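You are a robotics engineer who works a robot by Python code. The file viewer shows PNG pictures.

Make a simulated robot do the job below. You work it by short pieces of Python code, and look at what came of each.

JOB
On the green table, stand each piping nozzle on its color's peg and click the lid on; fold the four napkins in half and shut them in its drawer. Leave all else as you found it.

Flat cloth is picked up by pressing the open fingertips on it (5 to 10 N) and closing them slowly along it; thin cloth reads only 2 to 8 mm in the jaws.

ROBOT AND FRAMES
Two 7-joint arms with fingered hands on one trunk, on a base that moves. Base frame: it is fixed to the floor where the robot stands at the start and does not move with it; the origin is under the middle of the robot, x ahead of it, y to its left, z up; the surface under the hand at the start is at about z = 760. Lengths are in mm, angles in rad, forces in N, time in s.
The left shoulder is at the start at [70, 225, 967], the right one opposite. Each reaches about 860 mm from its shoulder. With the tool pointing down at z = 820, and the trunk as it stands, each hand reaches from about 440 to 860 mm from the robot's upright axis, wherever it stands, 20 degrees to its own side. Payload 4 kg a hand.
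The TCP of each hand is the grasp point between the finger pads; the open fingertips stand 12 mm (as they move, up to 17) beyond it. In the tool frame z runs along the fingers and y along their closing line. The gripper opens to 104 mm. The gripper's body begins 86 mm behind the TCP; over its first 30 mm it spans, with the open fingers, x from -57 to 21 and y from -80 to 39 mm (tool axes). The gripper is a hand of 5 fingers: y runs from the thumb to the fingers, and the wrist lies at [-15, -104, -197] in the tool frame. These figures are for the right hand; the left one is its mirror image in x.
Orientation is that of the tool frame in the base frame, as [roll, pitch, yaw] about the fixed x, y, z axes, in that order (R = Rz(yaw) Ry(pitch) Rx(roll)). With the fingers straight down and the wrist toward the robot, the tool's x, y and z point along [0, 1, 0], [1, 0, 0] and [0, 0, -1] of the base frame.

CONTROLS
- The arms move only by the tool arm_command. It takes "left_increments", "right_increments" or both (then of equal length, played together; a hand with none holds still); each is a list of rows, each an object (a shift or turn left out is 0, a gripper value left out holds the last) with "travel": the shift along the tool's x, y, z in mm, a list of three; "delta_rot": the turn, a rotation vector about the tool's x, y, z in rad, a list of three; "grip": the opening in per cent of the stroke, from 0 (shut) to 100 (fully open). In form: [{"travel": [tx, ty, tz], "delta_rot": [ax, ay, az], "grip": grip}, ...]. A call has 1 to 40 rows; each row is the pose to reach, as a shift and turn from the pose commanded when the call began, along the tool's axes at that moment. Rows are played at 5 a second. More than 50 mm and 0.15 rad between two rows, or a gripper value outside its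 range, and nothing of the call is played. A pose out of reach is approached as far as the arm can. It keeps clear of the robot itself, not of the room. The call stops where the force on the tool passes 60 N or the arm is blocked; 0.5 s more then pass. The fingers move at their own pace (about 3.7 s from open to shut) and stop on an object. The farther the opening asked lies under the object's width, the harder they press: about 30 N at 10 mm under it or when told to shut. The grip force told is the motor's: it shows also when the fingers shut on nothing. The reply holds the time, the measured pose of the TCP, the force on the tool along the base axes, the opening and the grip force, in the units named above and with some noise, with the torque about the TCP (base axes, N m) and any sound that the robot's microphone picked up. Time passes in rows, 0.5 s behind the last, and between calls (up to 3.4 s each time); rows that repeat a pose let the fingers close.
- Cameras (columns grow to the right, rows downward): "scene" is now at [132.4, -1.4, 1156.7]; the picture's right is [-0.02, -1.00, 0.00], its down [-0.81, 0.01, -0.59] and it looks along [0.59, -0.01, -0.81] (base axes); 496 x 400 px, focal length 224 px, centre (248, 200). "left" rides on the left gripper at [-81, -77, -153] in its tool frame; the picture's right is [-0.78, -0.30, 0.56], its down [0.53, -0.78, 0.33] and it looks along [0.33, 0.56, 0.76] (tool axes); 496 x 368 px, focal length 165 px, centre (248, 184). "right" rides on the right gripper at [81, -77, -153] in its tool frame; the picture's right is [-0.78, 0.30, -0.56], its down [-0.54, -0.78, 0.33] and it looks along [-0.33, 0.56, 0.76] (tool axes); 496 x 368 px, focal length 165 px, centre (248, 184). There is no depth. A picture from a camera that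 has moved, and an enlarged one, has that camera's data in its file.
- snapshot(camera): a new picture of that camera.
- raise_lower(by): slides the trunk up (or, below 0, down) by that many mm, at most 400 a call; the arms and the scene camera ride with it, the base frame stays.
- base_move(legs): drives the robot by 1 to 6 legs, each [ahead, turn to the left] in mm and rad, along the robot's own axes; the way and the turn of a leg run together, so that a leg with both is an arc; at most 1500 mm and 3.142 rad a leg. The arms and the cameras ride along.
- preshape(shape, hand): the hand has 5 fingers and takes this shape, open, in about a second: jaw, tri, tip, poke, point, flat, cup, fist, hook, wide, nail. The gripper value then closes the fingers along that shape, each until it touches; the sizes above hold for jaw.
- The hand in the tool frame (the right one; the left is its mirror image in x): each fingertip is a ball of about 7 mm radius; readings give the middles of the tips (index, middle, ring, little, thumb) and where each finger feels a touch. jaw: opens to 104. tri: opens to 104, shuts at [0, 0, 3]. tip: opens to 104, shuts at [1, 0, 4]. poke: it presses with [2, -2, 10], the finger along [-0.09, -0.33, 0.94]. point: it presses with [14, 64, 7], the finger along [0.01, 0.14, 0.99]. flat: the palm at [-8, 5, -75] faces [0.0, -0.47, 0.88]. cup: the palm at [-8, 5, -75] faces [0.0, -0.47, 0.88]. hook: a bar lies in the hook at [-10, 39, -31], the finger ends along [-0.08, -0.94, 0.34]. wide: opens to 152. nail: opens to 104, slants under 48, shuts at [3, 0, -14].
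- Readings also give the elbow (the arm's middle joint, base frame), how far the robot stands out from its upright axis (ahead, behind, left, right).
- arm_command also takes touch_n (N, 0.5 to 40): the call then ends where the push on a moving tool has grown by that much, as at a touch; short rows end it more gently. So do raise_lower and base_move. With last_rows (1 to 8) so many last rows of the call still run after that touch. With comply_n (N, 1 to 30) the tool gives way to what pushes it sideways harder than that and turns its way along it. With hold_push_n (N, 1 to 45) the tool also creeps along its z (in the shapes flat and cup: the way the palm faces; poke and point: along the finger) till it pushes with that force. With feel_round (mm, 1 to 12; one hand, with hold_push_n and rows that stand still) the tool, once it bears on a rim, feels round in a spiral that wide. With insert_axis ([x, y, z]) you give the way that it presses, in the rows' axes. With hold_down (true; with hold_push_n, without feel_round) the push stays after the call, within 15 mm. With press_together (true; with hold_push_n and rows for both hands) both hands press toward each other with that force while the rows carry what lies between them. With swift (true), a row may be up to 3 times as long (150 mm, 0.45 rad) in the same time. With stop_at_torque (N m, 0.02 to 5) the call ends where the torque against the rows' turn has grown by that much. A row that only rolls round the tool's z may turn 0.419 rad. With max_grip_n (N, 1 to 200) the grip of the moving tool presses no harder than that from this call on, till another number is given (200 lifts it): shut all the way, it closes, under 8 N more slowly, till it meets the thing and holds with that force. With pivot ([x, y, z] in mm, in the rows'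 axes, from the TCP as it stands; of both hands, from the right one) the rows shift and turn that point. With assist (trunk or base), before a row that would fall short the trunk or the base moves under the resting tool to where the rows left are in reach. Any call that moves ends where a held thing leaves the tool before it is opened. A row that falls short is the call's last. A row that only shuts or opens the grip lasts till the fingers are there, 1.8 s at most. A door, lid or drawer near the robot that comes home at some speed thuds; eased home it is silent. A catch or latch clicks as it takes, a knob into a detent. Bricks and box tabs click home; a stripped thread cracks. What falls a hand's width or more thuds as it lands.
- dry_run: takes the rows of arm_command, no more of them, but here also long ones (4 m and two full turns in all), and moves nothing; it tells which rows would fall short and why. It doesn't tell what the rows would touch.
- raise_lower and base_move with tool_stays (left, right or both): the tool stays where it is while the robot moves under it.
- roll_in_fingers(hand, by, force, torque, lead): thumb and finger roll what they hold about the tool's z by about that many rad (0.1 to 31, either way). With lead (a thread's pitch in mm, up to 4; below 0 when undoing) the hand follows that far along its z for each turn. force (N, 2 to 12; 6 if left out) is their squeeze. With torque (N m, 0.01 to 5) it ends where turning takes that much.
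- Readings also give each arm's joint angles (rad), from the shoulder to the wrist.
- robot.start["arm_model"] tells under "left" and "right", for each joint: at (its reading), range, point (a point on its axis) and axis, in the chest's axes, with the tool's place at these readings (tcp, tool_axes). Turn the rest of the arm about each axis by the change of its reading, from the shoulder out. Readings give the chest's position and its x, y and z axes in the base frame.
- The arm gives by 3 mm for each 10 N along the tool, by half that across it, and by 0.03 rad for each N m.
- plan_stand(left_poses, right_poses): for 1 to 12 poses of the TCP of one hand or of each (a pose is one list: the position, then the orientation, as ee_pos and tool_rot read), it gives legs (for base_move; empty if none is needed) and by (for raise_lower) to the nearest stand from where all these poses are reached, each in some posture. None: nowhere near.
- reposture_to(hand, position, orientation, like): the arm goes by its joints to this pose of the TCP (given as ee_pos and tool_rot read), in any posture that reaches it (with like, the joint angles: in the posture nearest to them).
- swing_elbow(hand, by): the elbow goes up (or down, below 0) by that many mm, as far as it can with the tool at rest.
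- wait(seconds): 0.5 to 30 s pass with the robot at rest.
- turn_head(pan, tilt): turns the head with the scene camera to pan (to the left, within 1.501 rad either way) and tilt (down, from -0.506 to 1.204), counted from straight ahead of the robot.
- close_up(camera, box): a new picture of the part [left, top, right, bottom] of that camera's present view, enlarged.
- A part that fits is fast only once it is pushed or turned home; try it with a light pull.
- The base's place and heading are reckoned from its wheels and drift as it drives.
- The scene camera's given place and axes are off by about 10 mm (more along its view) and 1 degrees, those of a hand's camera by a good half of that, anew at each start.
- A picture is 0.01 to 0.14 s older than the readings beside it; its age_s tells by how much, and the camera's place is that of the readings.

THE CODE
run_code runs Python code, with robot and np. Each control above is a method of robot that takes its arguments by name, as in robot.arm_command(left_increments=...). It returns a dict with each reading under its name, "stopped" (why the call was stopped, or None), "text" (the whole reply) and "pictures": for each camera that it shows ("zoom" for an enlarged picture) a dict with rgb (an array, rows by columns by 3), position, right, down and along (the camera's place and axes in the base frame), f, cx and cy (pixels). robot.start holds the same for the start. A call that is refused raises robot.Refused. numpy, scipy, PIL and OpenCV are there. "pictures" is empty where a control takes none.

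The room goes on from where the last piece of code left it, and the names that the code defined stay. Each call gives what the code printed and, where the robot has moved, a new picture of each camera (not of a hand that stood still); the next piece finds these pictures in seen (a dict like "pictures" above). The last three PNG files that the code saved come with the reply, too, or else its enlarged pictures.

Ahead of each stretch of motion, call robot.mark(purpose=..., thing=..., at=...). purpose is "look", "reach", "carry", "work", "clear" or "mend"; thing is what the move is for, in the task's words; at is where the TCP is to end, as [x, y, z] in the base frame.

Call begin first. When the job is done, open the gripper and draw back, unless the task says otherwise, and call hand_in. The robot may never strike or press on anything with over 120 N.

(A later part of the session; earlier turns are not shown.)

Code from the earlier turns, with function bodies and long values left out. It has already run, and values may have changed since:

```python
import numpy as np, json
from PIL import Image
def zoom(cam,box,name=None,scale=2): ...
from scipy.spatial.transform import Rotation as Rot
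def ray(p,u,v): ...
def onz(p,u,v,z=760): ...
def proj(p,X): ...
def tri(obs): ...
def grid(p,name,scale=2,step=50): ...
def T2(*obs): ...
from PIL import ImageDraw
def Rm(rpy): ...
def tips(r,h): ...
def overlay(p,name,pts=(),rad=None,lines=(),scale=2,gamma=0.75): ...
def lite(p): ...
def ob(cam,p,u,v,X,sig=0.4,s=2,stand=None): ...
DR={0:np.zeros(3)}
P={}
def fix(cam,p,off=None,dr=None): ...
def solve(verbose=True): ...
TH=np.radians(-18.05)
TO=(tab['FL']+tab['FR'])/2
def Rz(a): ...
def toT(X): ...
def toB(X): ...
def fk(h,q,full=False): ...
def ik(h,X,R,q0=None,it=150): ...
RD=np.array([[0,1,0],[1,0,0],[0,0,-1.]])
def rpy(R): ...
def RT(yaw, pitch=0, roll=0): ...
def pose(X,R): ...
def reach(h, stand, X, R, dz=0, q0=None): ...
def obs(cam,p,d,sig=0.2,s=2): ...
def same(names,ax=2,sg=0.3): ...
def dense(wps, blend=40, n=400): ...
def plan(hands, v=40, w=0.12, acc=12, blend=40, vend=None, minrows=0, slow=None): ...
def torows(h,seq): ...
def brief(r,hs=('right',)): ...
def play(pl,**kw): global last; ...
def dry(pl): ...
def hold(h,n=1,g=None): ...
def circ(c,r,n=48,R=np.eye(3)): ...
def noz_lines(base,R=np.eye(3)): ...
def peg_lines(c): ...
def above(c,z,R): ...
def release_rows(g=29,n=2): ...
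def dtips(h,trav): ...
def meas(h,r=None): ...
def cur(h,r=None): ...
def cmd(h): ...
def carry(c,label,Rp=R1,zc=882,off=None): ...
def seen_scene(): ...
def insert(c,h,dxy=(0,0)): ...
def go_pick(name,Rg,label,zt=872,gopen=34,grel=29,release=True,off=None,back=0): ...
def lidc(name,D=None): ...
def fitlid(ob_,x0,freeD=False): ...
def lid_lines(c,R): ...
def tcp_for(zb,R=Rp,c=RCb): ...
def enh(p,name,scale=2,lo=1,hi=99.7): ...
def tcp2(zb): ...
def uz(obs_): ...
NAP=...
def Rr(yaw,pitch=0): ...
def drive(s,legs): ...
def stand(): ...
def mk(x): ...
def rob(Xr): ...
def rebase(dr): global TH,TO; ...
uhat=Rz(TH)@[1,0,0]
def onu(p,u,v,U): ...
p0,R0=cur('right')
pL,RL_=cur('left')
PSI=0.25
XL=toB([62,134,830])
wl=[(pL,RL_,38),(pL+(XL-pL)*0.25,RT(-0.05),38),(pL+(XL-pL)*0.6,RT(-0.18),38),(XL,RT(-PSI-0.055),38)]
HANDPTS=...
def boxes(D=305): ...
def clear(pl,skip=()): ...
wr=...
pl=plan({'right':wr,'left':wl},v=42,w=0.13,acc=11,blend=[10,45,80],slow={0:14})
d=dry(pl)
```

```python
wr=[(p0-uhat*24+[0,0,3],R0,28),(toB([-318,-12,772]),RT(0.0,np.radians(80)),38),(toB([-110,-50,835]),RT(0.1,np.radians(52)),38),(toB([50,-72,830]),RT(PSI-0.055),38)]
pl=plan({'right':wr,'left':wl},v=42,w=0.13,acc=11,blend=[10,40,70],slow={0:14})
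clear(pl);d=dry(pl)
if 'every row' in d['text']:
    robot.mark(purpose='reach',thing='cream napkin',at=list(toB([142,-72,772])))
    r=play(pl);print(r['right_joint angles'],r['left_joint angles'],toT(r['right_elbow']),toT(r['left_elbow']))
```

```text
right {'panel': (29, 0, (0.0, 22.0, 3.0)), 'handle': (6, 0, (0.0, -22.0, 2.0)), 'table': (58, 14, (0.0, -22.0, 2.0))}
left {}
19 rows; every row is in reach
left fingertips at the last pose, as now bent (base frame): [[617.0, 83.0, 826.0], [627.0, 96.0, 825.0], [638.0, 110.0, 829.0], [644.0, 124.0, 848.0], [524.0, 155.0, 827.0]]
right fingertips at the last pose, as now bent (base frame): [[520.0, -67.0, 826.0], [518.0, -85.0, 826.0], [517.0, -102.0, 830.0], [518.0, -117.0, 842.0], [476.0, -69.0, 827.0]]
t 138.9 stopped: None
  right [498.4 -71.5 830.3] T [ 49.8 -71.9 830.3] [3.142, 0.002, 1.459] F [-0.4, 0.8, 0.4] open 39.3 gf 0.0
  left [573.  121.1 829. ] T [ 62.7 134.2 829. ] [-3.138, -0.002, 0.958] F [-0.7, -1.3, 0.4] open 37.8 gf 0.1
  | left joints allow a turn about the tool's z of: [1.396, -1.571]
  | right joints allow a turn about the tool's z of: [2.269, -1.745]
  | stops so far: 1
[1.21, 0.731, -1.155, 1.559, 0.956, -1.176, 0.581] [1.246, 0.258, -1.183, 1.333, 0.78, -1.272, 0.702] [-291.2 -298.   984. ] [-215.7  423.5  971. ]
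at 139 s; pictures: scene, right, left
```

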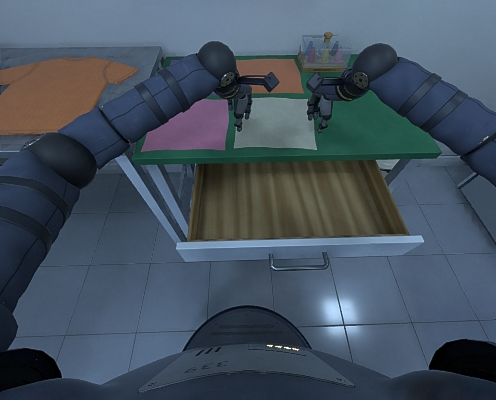

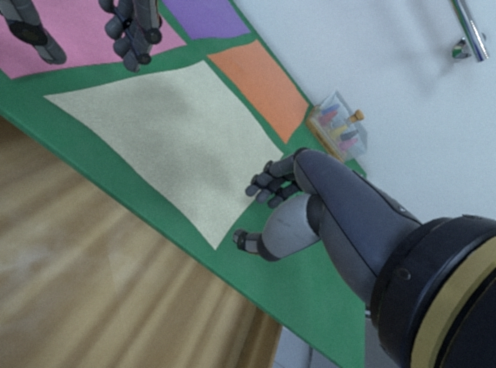

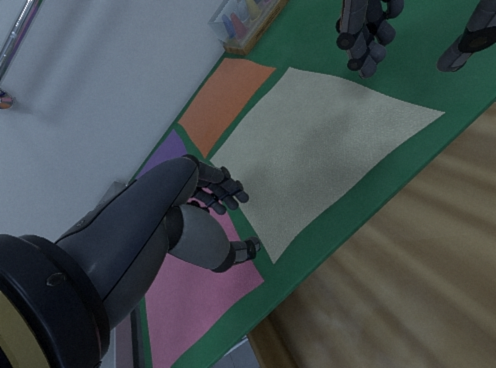

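```python
def pair(u,w,z,ang=0,half=103,psi=PSI,pitch=0,g=None):
    c=np.array([u,w,z],float);v=Rz(ang)@[0,half,0]
    def RR(s): return Rz(TH+ang)@Rot.from_rotvec([0,-pitch,0]).as_matrix()@Rz(s*psi)@RD
    return {'left':(toB(c+v),RR(-1),g),'right':(toB(c-v),RR(1),g)}
def pplan(L,**kw): return plan({h:[a[h] for a in L] for h in ('left','right')},**kw)
def dtxt(pl):
    r=robot.dry_run(**{h+'_increments':torows(h,s) for h,s in pl.items()});return ' / '.join(l for l in r['text'].split('\n') if 'fingertips' not in l)
for ur in (-520,-470):
    sh=stand()[0]-ur
    for wc in (130,20,-110):
        pl=pplan([pair(148+sh,30,900),pair(-35+sh,wc,780),pair(-170+sh,wc,657)],v=48,acc=30)
        print(ur,wc,len(pl['left']),dtxt(pl))
    pl=pplan([pair(148+sh,312,830),pair(148+sh,312,770),pair(148+sh,312,900)],v=48,acc=30);print(ur,'pink',dtxt(pl))
    pl=plan({'left':[(toB([330+sh,318,772]),RT(0))],'right':[(toB([328+sh,30,772]),RT(0))]},v=48,acc=30);print(ur,'far',dtxt(pl))
```

```text
-520 130 12 every row is in reach
-520 20 11 every row is in reach
-520 -110 12 every row is in reach
-520 pink every row is in reach
-520 far left hand would fall short: row 6, 7, 8 (row 6: the arm is stretched; short by 10.0 mm and 0.017 rad; no clear posture reaches the last pose from here; it does with the base 100.0 mm ahead and 0.0 to the left; with assist the robot looks for a place from which the rows are in reach) / right hand would fall short: row 6, 7, 8 (row 6: the arm is stretched; short by 11.0 mm and 0.017 rad; no clear posture reaches the last pose from here; it does with the base 100.0 mm ahead and 0.0 to the left; with assist the robot looks for a place from which the rows are in reach)
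-470 130 12 every row is in reach
-470 20 12 every row is in reach
-470 -110 13 every row is in reach
-470 pink every row is in reach
-470 far every row is in reach
at 139 s; pictures: scene
```

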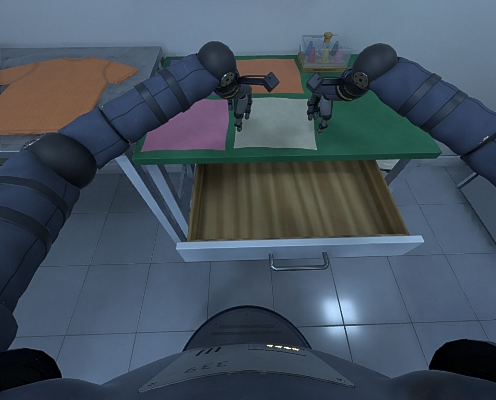

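```python
robot.mark(purpose='reach',thing='cream napkin',at=list(toB([142,-72,772])))
r=robot.base_move(legs=[[112,0]]);last=r;brief(r,('left','right'));print(stand().tolist())
STAND=3
sR=robot.snapshot(camera='right')['pictures']['right'];grid(sR,'a.png',3)
sL=robot.snapshot(camera='left')['pictures']['left'];grid(sL,'b.png',3)
sS=zoom('scene',[110,50,400,290]);enh(sS,'c.png')
```

```text
t 140.4 stopped: None
  left [680.2  85.2 828.2] T [175.8 132.4 828.2] [-3.138, -0.002, 0.958] F [-0.3, -0.5, -1.2] open 37.8 gf 0.1
  right [ 605.9 -107.5  829.3] T [163.1 -73.8 829.3] [3.14, 0.002, 1.459] F [-0.1, -0.2, 1.4] open 39.3 gf 0.0
  | stops so far: 1
[-485.15421398637335, 135.73892952962305, -0.013058563666066447]
at 140 s; pictures: scene, right, left, a.png, b.png, c.png
```

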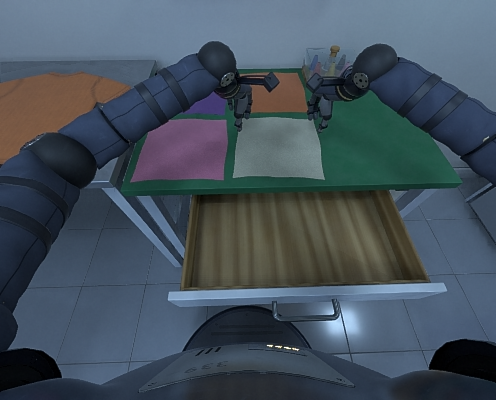

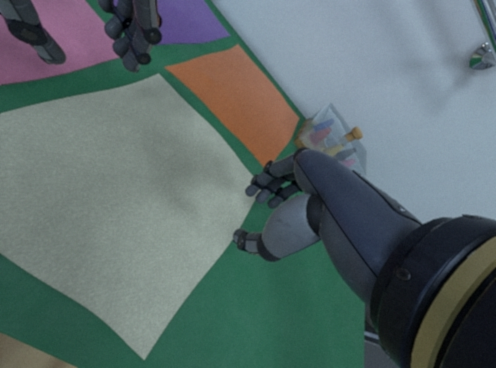

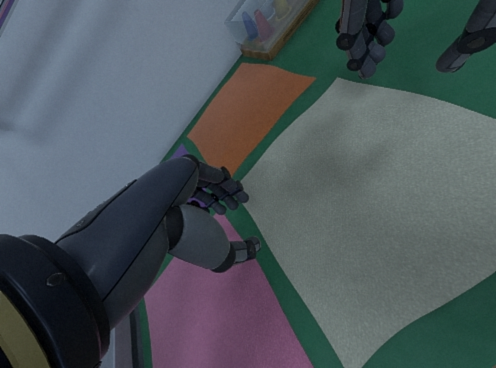

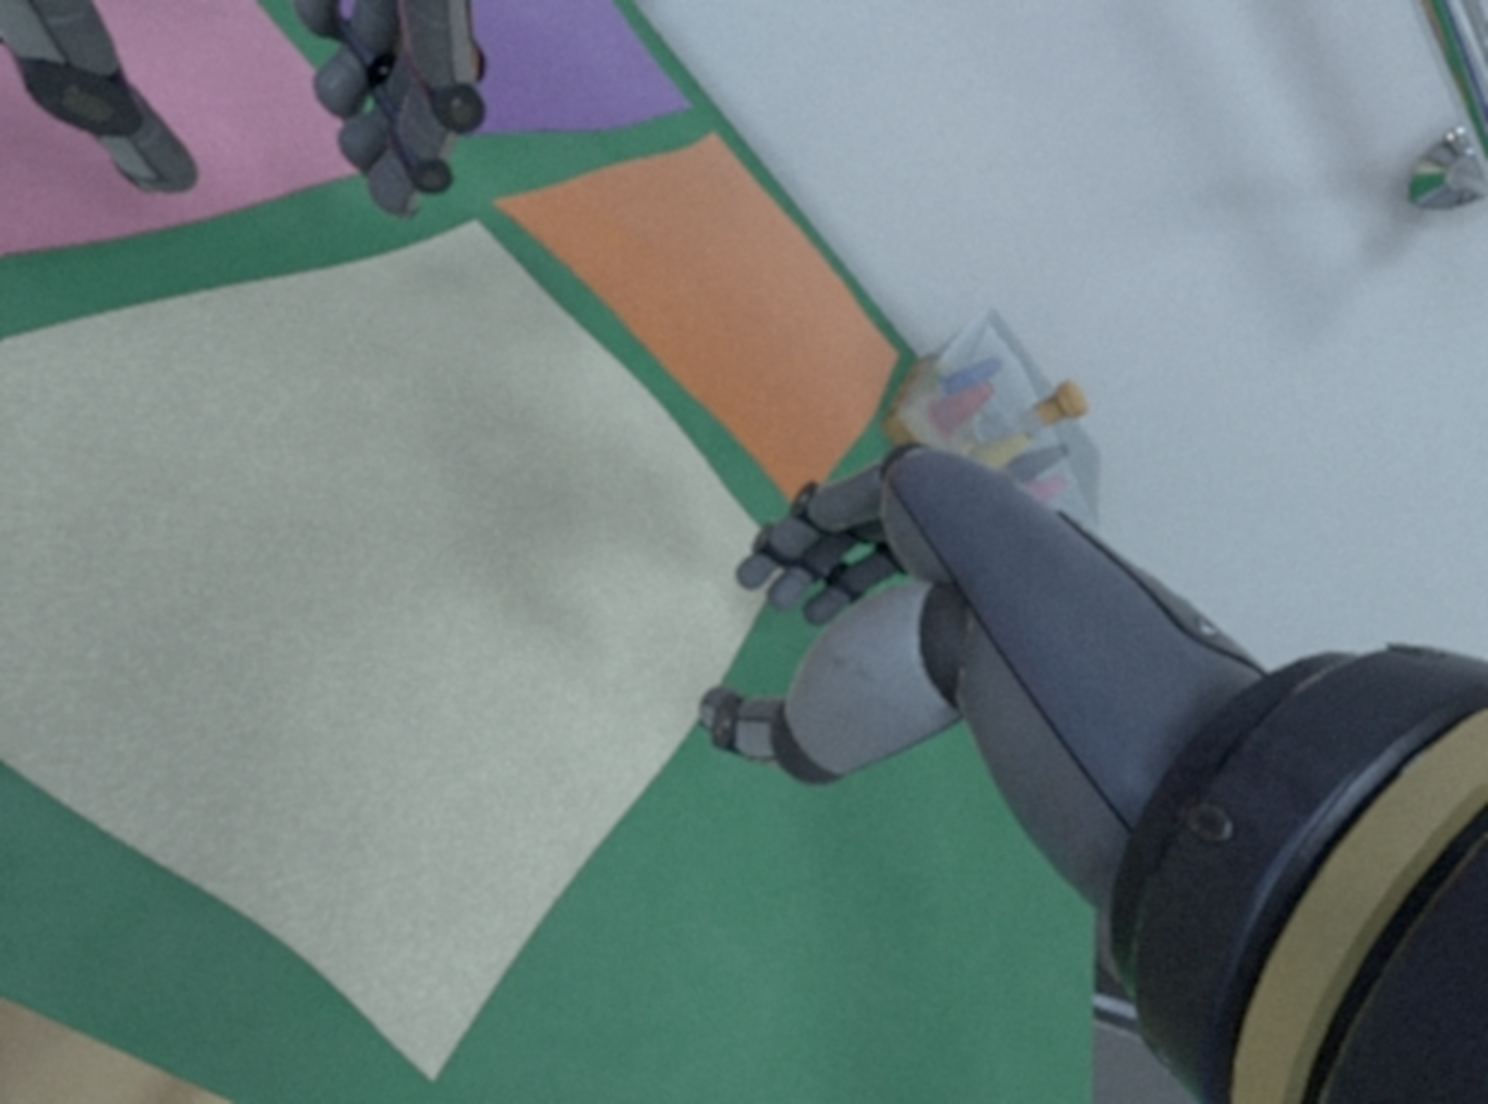

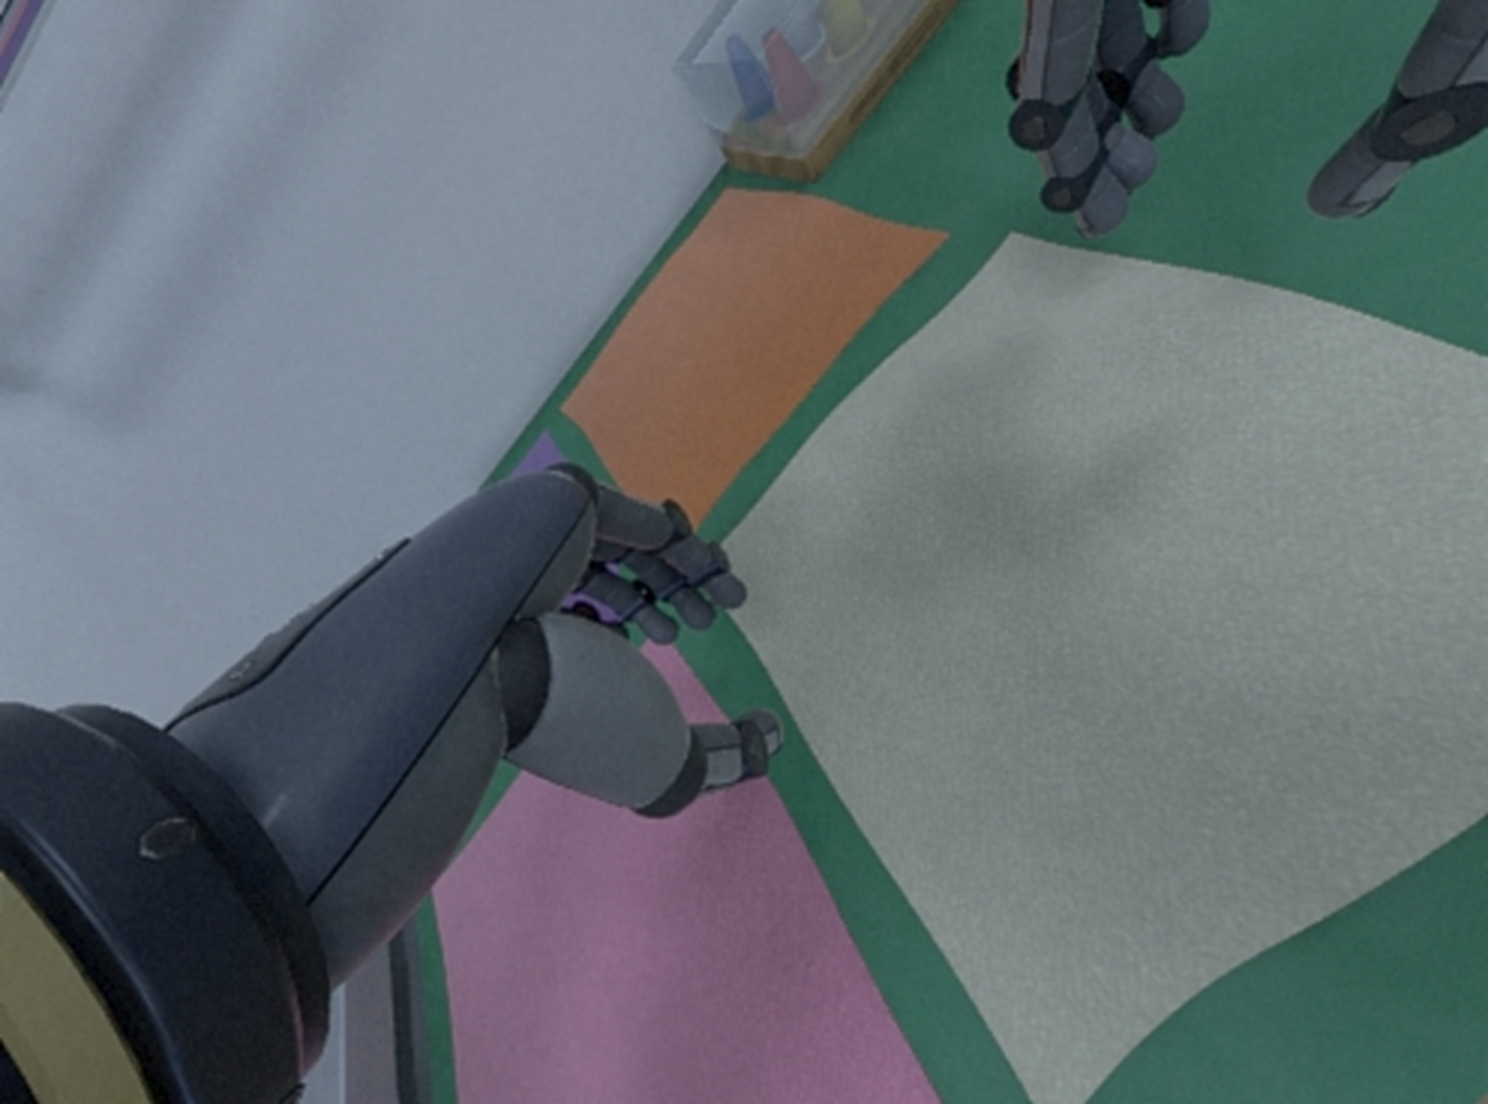

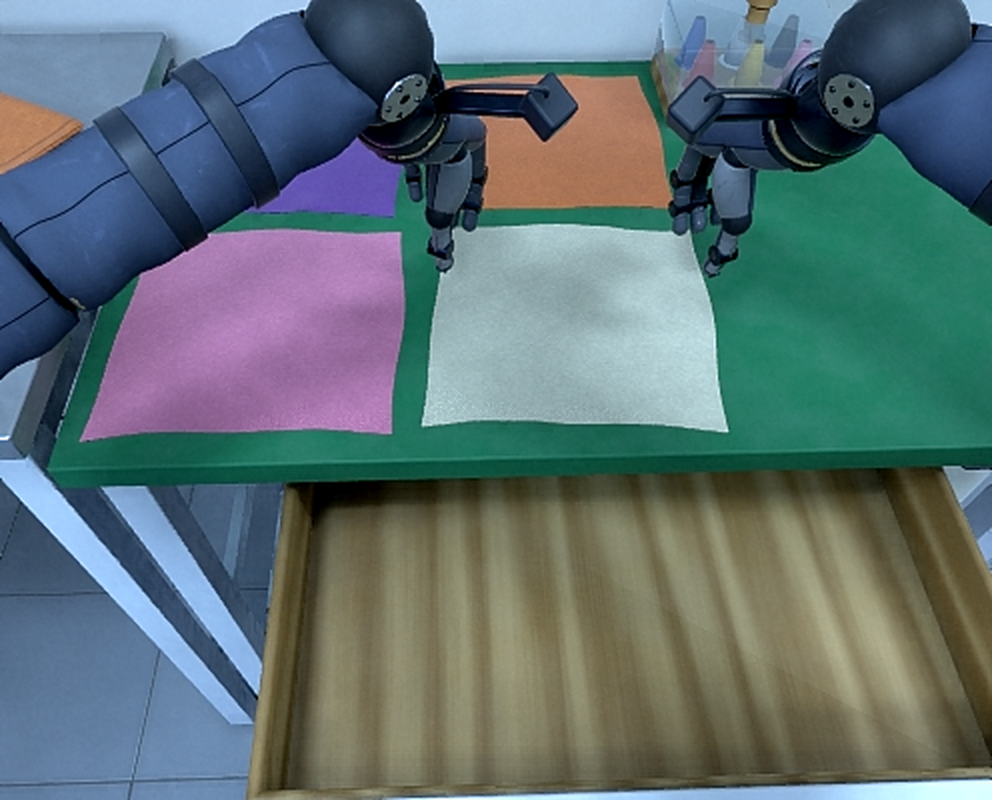

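```python
import cv2
obs('right',sR,{'cream FR':(433,1081),'cream BL':(477,219),'orange FL':(492,202),'orange BL':(714,131),'orange BR':(899,353),'purple BR':(693,107)},0.45,3)
obs('left',sL,{'cream BR':(1011,232),'orange FR':(950,235),'orange BR':(725,189),'orange BL':(560,409),'purple BR':(546,430)},0.45,3)
obs('scene',sS,{'cream FL':(421,427),'cream FR':(729,432),'pink FR':(392,434),'pink FL':(79,441),'pink BR':(401,233),'purple FR':(394,217),'orange BR':(639,77)},0.35)
solve();rebase(DR[2]);print(stand().tolist())
for k in NAP: print(k,[toT(P[k+' '+n]) for n in ('FL','FR','BR','BL')])
def top(cam,p,name,z=760.5,ur=(-20,320),wr=(-150,480),ppm=1.6,pts=(),gamma=0.75,step=50):
    q=fix(cam,p)
    H=int((ur[1]-ur[0])*ppm);W=int((wr[1]-wr[0])*ppm)
    U,Wv=np.meshgrid(ur[1]-(np.arange(H)+.5)/ppm,wr[1]-(np.arange(W)+.5)/ppm,indexing='ij')
    X=np.stack([U,Wv,np.full_like(U,z)],-1)@Rz(TH).T+TO-q['position']
    zc=X@q['along'];mx=q['cx']+q['f']*(X@q['right'])/zc-.5;my=q['cy']+q['f']*(X@q['down'])/zc-.5
    mx[zc<=0]=-9
    a=cv2.remap(p['rgb'],mx.astype(np.float32),my.astype(np.float32),cv2.INTER_CUBIC)
    if name:
        im=Image.fromarray(np.clip(255*(a/255.)**gamma,0,255).astype(np.uint8));d=ImageDraw.Draw(im,'RGBA')
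        for u in range(int(np.ceil(ur[0]/step))*step,ur[1],step):
            y=(ur[1]-u)*ppm;d.line([0,y,W,y],fill=(255,255,0,70));d.text((2,y-11),str(u),fill=(255,255,0,255))
        for w in range(int(np.ceil(wr[0]/step))*step,wr[1],step):
            x=(wr[1]-w)*ppm;d.line([x,0,x,H],fill=(255,255,0,70));d.text((x+2,2),str(w),fill=(255,255,0,255))
        for u,w in pts:
            x=(wr[1]-w)*ppm;y=(ur[1]-u)*ppm;d.ellipse([x-3,y-3,x+3,y+3],fill=(255,0,0,255))
        im.save(name)
    return a
def pinches(cs,inset=22):
    FL,FR,BR,BL=[np.array(c[:2]) for c in cs];a=(FL+BL)/2;b=(FR+BR)/2;v=(a-b)/np.linalg.norm(a-b)
    a=a-v*inset;b=b+v*inset;m=(a+b)/2
    return m[0],m[1],float(np.arctan2(-v[0],v[1])),float(np.linalg.norm(a-b)/2),a,b
PN={k:pinches([toT(P[k+' '+n]) for n in ('FL','FR','BR','BL')]) for k in NAP};print(PN)
_=top('scene',sS,'a.png',pts=[x for k in ('cream','pink') for x in PN[k][4:]])
```

```text
scene [ 1.1  3.6 12.8] [0.28, 0.49, 0.76]
left [ 3.2 -2.4  4.6] [0.52, -0.29, -0.24]
right [-0.3  2.3  1.3] [-0.13, 0.07, -0.33]
drift {0: [-3.5911, 0.6179, 0.0094], 1: [-2.9659, -0.0016, 0.0103], 2: [0.2728, -1.2321, 0.0019], 3: None}
rms 0.5279110143451354
[-485.23702266476374, 136.90382777564156, -0.014945534775348823]
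cream [array([ 28.8, 163.9, 760.4]), array([ 14.1, -86.5, 761. ]), array([ 268.4, -101.7,  761.4]), array([281.2, 148.3, 761. ])]
pink [array([ 21.5, 438.8, 760.5]), array([ 21.6, 187.5, 760.6]), array([273.8, 185.5, 761.5]), array([275.8, 437. , 760.4])]
orange [array([299. , 154.6, 761.1]), array([304.7, -95.6, 759.6]), array([558.9, -93.7, 760.2]), array([556.4, 157.9, 760.4])]
purple [array([310.7, 444.9, 760.2]), array([297.4, 192.7, 761.6]), array([550.5, 181.1, 761.5]), array([563.8, 433. , 760.9])]
{'cream': (np.float64(148.1263201089792), np.float64(30.997819761201626), -0.05495343446249524, 103.26813276470926, array([153.8, 134.1]), array([142.5, -72.1])), 'pink': (np.float64(148.151834327176), np.float64(312.22320490158035), -0.0036971697424150705, 103.69835011289261, array([148.5, 415.9]), array([147.8, 208.5])), 'orange': (np.float64(429.7801904882206), np.float64(30.802399218891537), 0.016313558521503853, 103.47773671186141, array([428.1, 134.3]), array([431.5, -72.7])), 'purple': (np.float64(430.60576389674395), np.float64(312.93198821593217), -0.05265099647803157, 104.21554067408175, array([436.1, 417. ]), array([425.1, 208.9]))}
at 140 s; pictures: a.png
```

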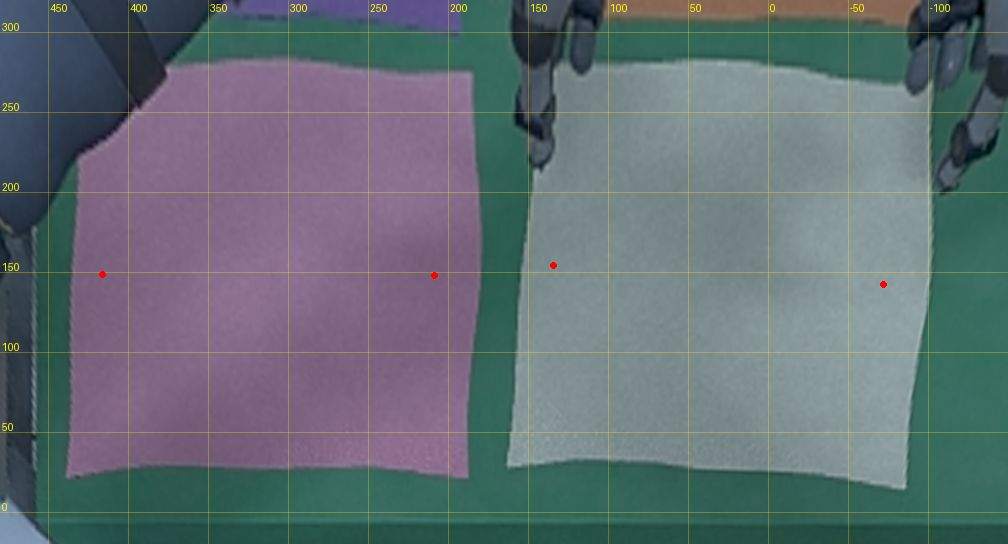

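```python
BH=('left','right')
A=(149.5,29.5,-0.055,102.5)
pl=pplan([pair(A[0],A[1],795,A[2],A[3],g=40),pair(A[0],A[1],773,A[2],A[3],g=40)],v=16,acc=7,blend=12)
r=play(pl)
still=[{'travel':[0,0,0]}]*5
r=robot.arm_command(left_increments=still,right_increments=still,hold_push_n=8);last=r;brief(r,BH)
print(r['left_fingertips'],r['right_fingertips'])
```

```text
t 141.9 stopped: None
  left [660.6  91.1 772.9] T [155.2 132.  772.9] [-3.14, -0.002, 0.96] F [0.2, -0.4, 0.6] open 40.5 gf 0.2
  right [ 587.6 -101.5  773.3] T [143.4 -73.6 773.3] [3.14, 0.002, 1.459] F [-0.2, 0.8, 1.7] open 41.1 gf 0.0
  | left joints allow a turn about the tool's z of: [1.571, -1.571]
  | right joints allow a turn about the tool's z of: [2.443, -1.92]
  | stops so far: 1
t 143.4 stopped: None
  left [660.3  90.8 772.1] T [155.  131.7 772.1] [3.136, 0.0, 0.958] F [1.2, 0.1, 7.2] open 42.0 gf 0.2
  right [ 587.8 -100.4  772.7] T [143.3 -72.5 772.7] [3.142, 0.0, 1.459] F [0.6, -0.7, 8.4] open 39.9 gf 0.0
  | left_mean force: [1.12, -0.06, 6.62]
  | right_mean force: [0.14, -0.54, 6.3]
  | left joints allow a turn about the tool's z of: [1.571, -1.571]
  | right joints allow a turn about the tool's z of: [2.443, -1.745]
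  | stops so far: 1
[[-6.3, 28.0, 3.7], [10.9, 27.6, 4.0], [26.8, 27.9, 0.4], [41.4, 31.2, -12.3], [0.4, -29.5, 3.9]] [[6.1, 28.1, 3.9], [-11.4, 27.7, 4.2], [-28.7, 27.9, -0.3], [-43.3, 30.4, -12.5], [-0.5, -27.9, 3.1]]
at 143 s; pictures: scene, right, left
```

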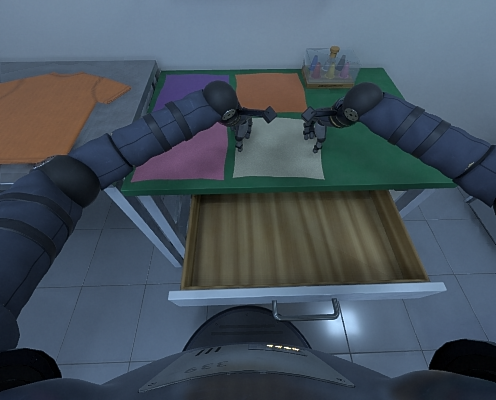

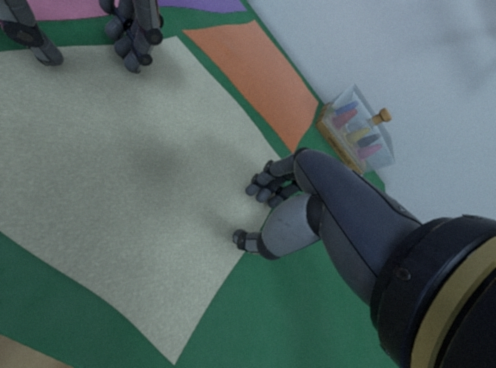

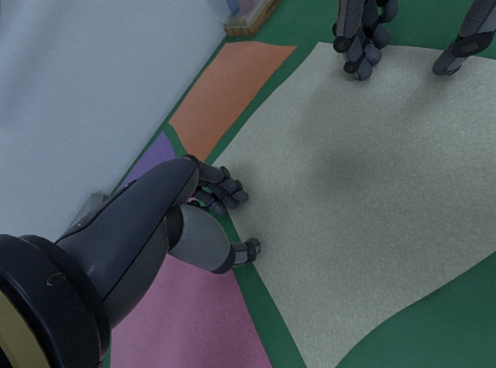

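```python
robot.mark(purpose='work',thing='cream napkin',at=list(meas('right')[0]))
rows=[{'travel':[0,0,0],'grip':float(g)} for g in (36,32,28,24,20,16,12,8,4,0,0,0)]
r=robot.arm_command(left_increments=rows,right_increments=rows,hold_push_n=8);last=r;brief(r,BH)
print(r['left_fingertips'],r['right_fingertips'])
z1=zoom('scene',[215,100,345,190]);enh(z1,'a.png')
z2=zoom('right',[150,140,330,290]);enh(z2,'b.png')
z3=zoom('left',[166,140,346,290]);enh(z3,'c.png')
```

```text
t 145.9 stopped: stopped in row 7 (right hand): the held thing left the tool; the commanded pose is now the measured one
  left [660.3  89.9 770.8] T [155.3 130.8 770.8] [3.135, 0.0, 0.956] F [-1.0, -0.7, 2.1] open 12.9 gf 20.2
  right [ 588.8 -100.9  770.9] T [144.4 -72.7 770.9] [3.133, 0.002, 1.461] F [0.0, 1.7, 1.1] open 12.9 gf 22.9
  | left_mean force: [1.79, -2.01, 6.76]
  | right_mean force: [2.49, 0.47, 7.0]
  | left joints allow a turn about the tool's z of: [1.571, -1.571]
  | right joints allow a turn about the tool's z of: [2.443, -1.92]
  | stops so far: 1
  | stopped in row 7 (right hand): the held thing left the tool; the commanded pose is now the measured one
[[-6.1, 10.4, 2.6], [11.0, 12.7, 2.0], [26.6, 11.2, 0.2], [42.4, 14.4, -11.9], [0.3, 1.9, -2.2]] [[6.4, 8.2, 2.6], [-11.6, 15.7, 2.4], [-26.8, 11.5, -0.5], [-42.4, 13.8, -13.0], [1.0, 0.6, -1.4]]
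at 146 s; pictures: scene, right, left, a.png, b.png, c.png
```

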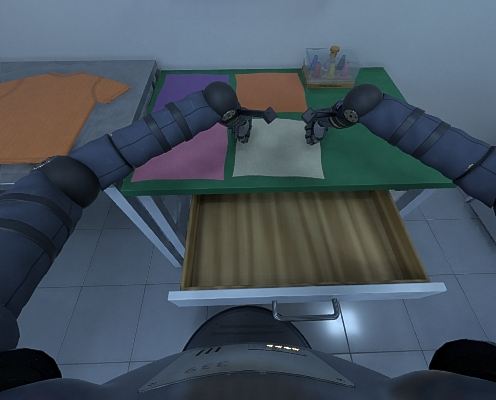

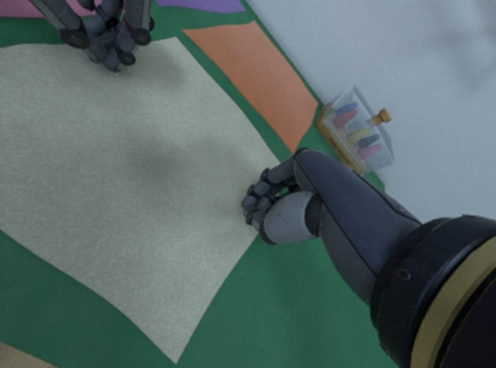

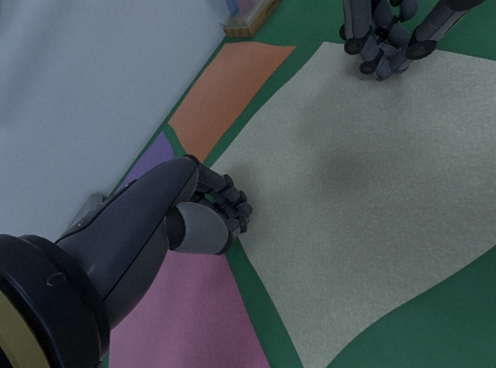

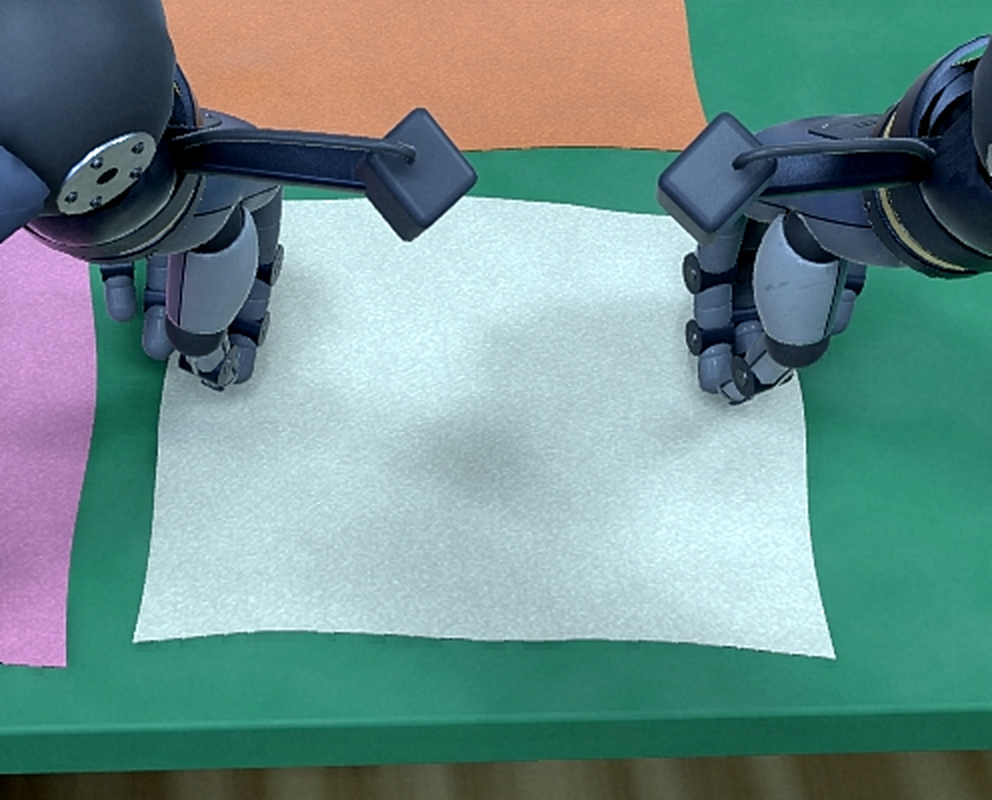

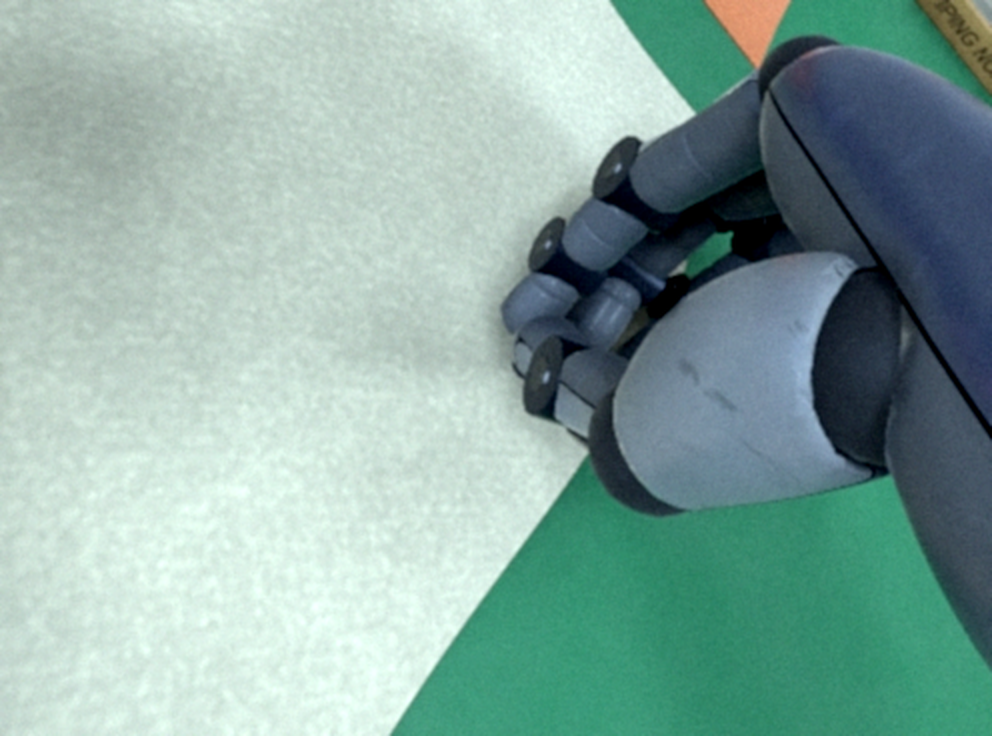

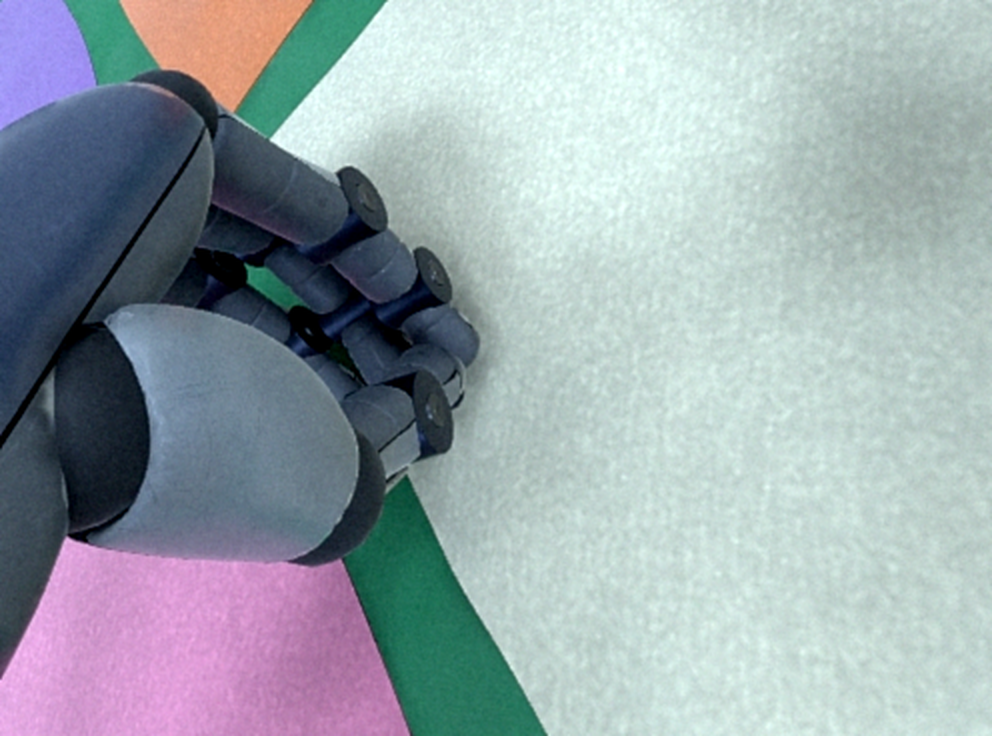

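```python
print(last['text'])
s2=zoom('scene',[110,50,400,290])
a=top('scene',sS,None,wr=(-130,200),ppm=3);b=top('scene',s2,None,wr=(-130,200),ppm=3)
Image.fromarray(np.clip(np.dstack([a[...,0]*1.5,b[...,0]*1.5,b[...,0]*1.5]),0,255).astype(np.uint8)).save('a.png')
z2=zoom('right',[55,0,165,82]);enh(z2,'b.png')
z3=zoom('left',[335,10,445,92]);enh(z3,'c.png')
```

```text
t: 145.9
left_ee_pos: [660.3, 89.9, 770.8]
left_tool_rot: [3.135, 0.0, 0.956]
left_force: [-1.0, -0.7, 2.1]
left_mean force: [1.79, -2.01, 6.76]
left_moment: [0.05, -0.04, 0.04]
left_opening: 12.9
left_grasp_force: 20.2
left_shape: jaw
left_fingertips: [[-6.1, 10.4, 2.6], [11.0, 12.7, 2.0], [26.6, 11.2, 0.2], [42.4, 14.4, -11.9], [0.3, 1.9, -2.2]]
left_joint angles: [1.131, 0.283, -1.216, 1.393, 0.675, -1.206, 0.764]
left_elbow: [490.0, 458.0, 937.0]
right_ee_pos: [588.8, -100.9, 770.9]
right_tool_rot: [3.133, 0.002, 1.461]
right_force: [0.0, 1.7, 1.1]
right_mean force: [2.49, 0.47, 7.0]
right_moment: [-0.3, 0.0, 0.17]
right_opening: 12.9
right_grasp_force: 22.9
right_shape: jaw
right_fingertips: [[6.4, 8.2, 2.6], [-11.6, 15.7, 2.4], [-26.8, 11.5, -0.5], [-42.4, 13.8, -13.0], [1.0, 0.6, -1.4]]
right_joint angles: [1.086, 0.756, -1.175, 1.602, 0.852, -1.08, 0.639]
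right_elbow: [194.0, -220.0, 957.0]
left joints allow a turn about the tool's z of: [1.571, -1.571]
right joints allow a turn about the tool's z of: [2.443, -1.92]
trunk travel left (down, up): [-563.0, 377.0]
robot x, y, heading: [49.4, 284.9, -0.32]
stands out: [700.0, 270.0, 380.0, 520.0]
chest position: [49.7, 288.8, 1067.5]
chest axes: [[0.9493, -0.3145, 0.0001], [0.3145, 0.9493, 0.0], [-0.0001, 0.0001, 1.0]]
head pan, tilt: [-0.002, 1.002]
stops so far: 1
stopped in row 7 (right hand): the held thing left the tool; the commanded pose is now the measured one
at 146 s; pictures: a.png, b.png, c.png
```

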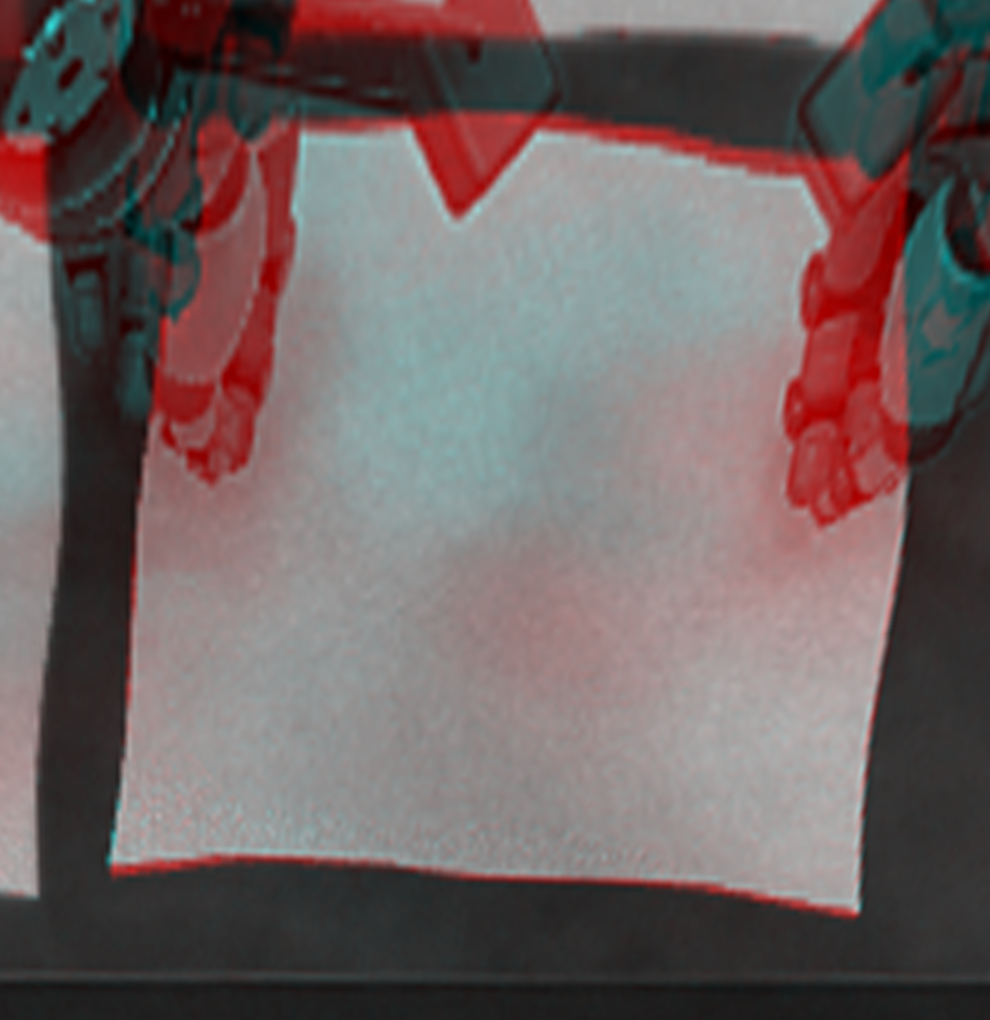

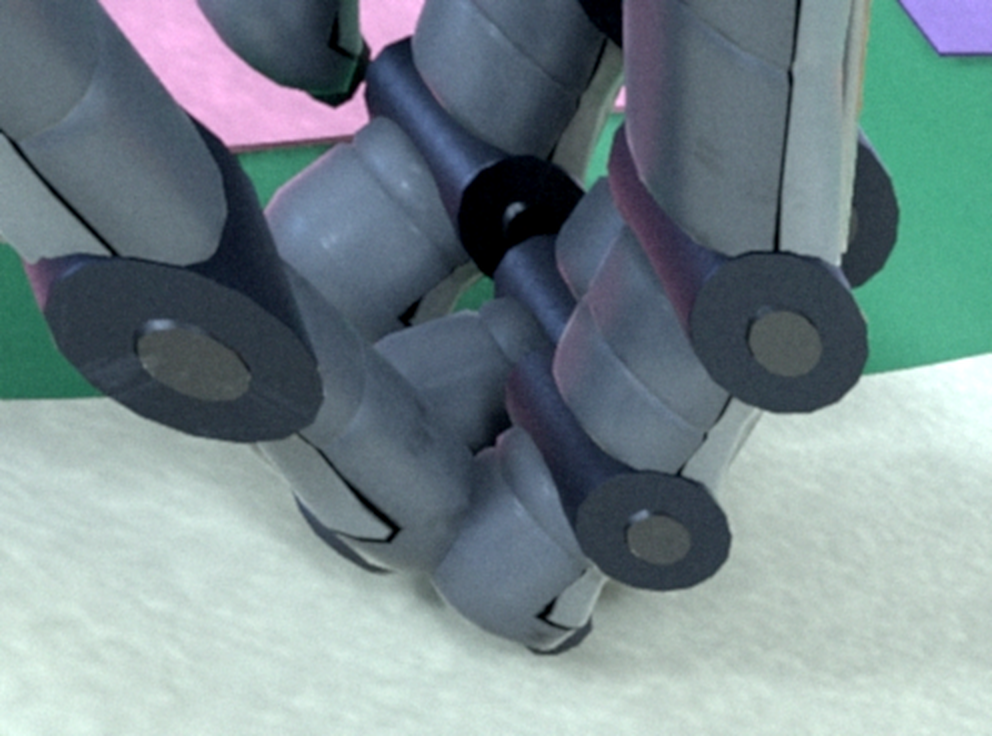

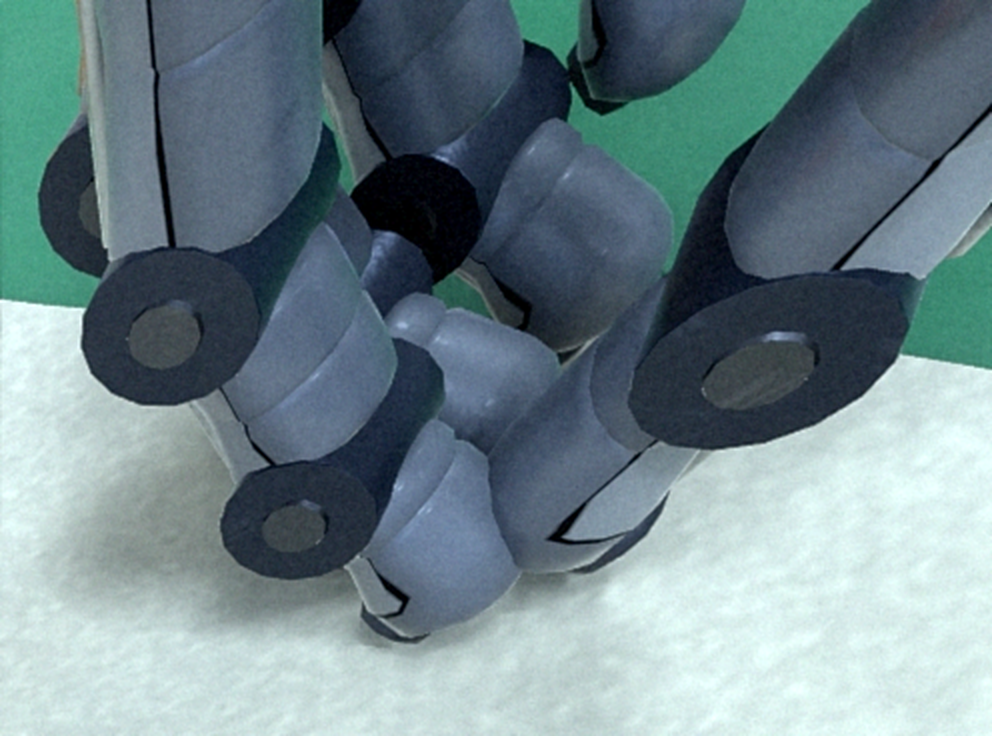

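```python
rows=[{'travel':[0,0,0],'grip':0.}]*3
r=robot.arm_command(left_increments=rows,right_increments=rows,hold_push_n=7);last=r;brief(r,BH)
print(r['left_fingertips'],r['right_fingertips'])
robot.mark(purpose='work',thing='cream napkin',at=list(meas('right')[0]+[0,0,150]))
pl=pplan([pair(A[0],A[1],800,A[2],A[3],g=0)],v=8,acc=4)
r=play(pl);print(r['left_fingertips'],r['right_fingertips'])
z1=zoom('scene',[215,100,345,190]);enh(z1,'a.png')
z2=zoom('right',[30,0,190,120]);enh(z2,'b.png')
z3=zoom('left',[306,0,466,120]);enh(z3,'c.png')
```

```text
t 151.6 stopped: None
  left [659.2  89.3 771.7] T [154.4 129.9 771.7] [3.131, 0.0, 0.956] F [-2.3, 0.3, 6.6] open 0.0 gf 29.7
  right [ 587.8 -101.6  772.1] T [143.6 -73.6 772.1] [3.129, 0.003, 1.461] F [-1.3, -1.6, 5.0] open 0.0 gf 30.5
  | left_mean force: [-2.16, 0.4, 6.58]
  | right_mean force: [-1.3, -1.59, 4.96]
  | left joints allow a turn about the tool's z of: [1.571, -1.571]
  | right joints allow a turn about the tool's z of: [2.443, -1.92]
  | stops so far: 1
[[-6.8, 1.6, 3.9], [11.2, 1.1, 3.2], [27.0, 0.1, 0.5], [42.4, 2.5, -11.6], [1.8, 0.9, 2.6]] [[5.6, 3.0, 4.1], [-12.6, 2.3, 2.8], [-28.1, -0.2, -0.2], [-42.9, 1.8, -12.2], [-2.2, 0.1, 2.9]]
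t 154.4 stopped: None
  left [661.3  90.5 799.8] T [156.  131.7 799.8] [3.135, 0.0, 0.956] F [-1.6, -1.3, -1.0] open 0.0 gf 3.3
  right [ 588.4 -101.1  800.7] T [144.1 -73.  800.7] [3.142, 0.0, 1.463] F [0.6, 0.7, -0.2] open 0.0 gf 3.5
  | left joints allow a turn about the tool's z of: [1.571, -1.571]
  | right joints allow a turn about the tool's z of: [2.443, -1.92]
  | stops so far: 1
[[-7.3, 3.2, 4.2], [11.8, 2.7, 4.3], [26.4, 4.2, 1.5], [42.4, 5.6, -11.7], [1.7, -4.9, 1.9]] [[6.9, 4.4, 4.0], [-12.0, 3.2, 4.2], [-28.4, 3.9, -0.1], [-43.0, 6.4, -11.6], [-0.9, -5.1, 2.2]]
at 156 s; pictures: scene, right, left, a.png, b.png, c.png
```

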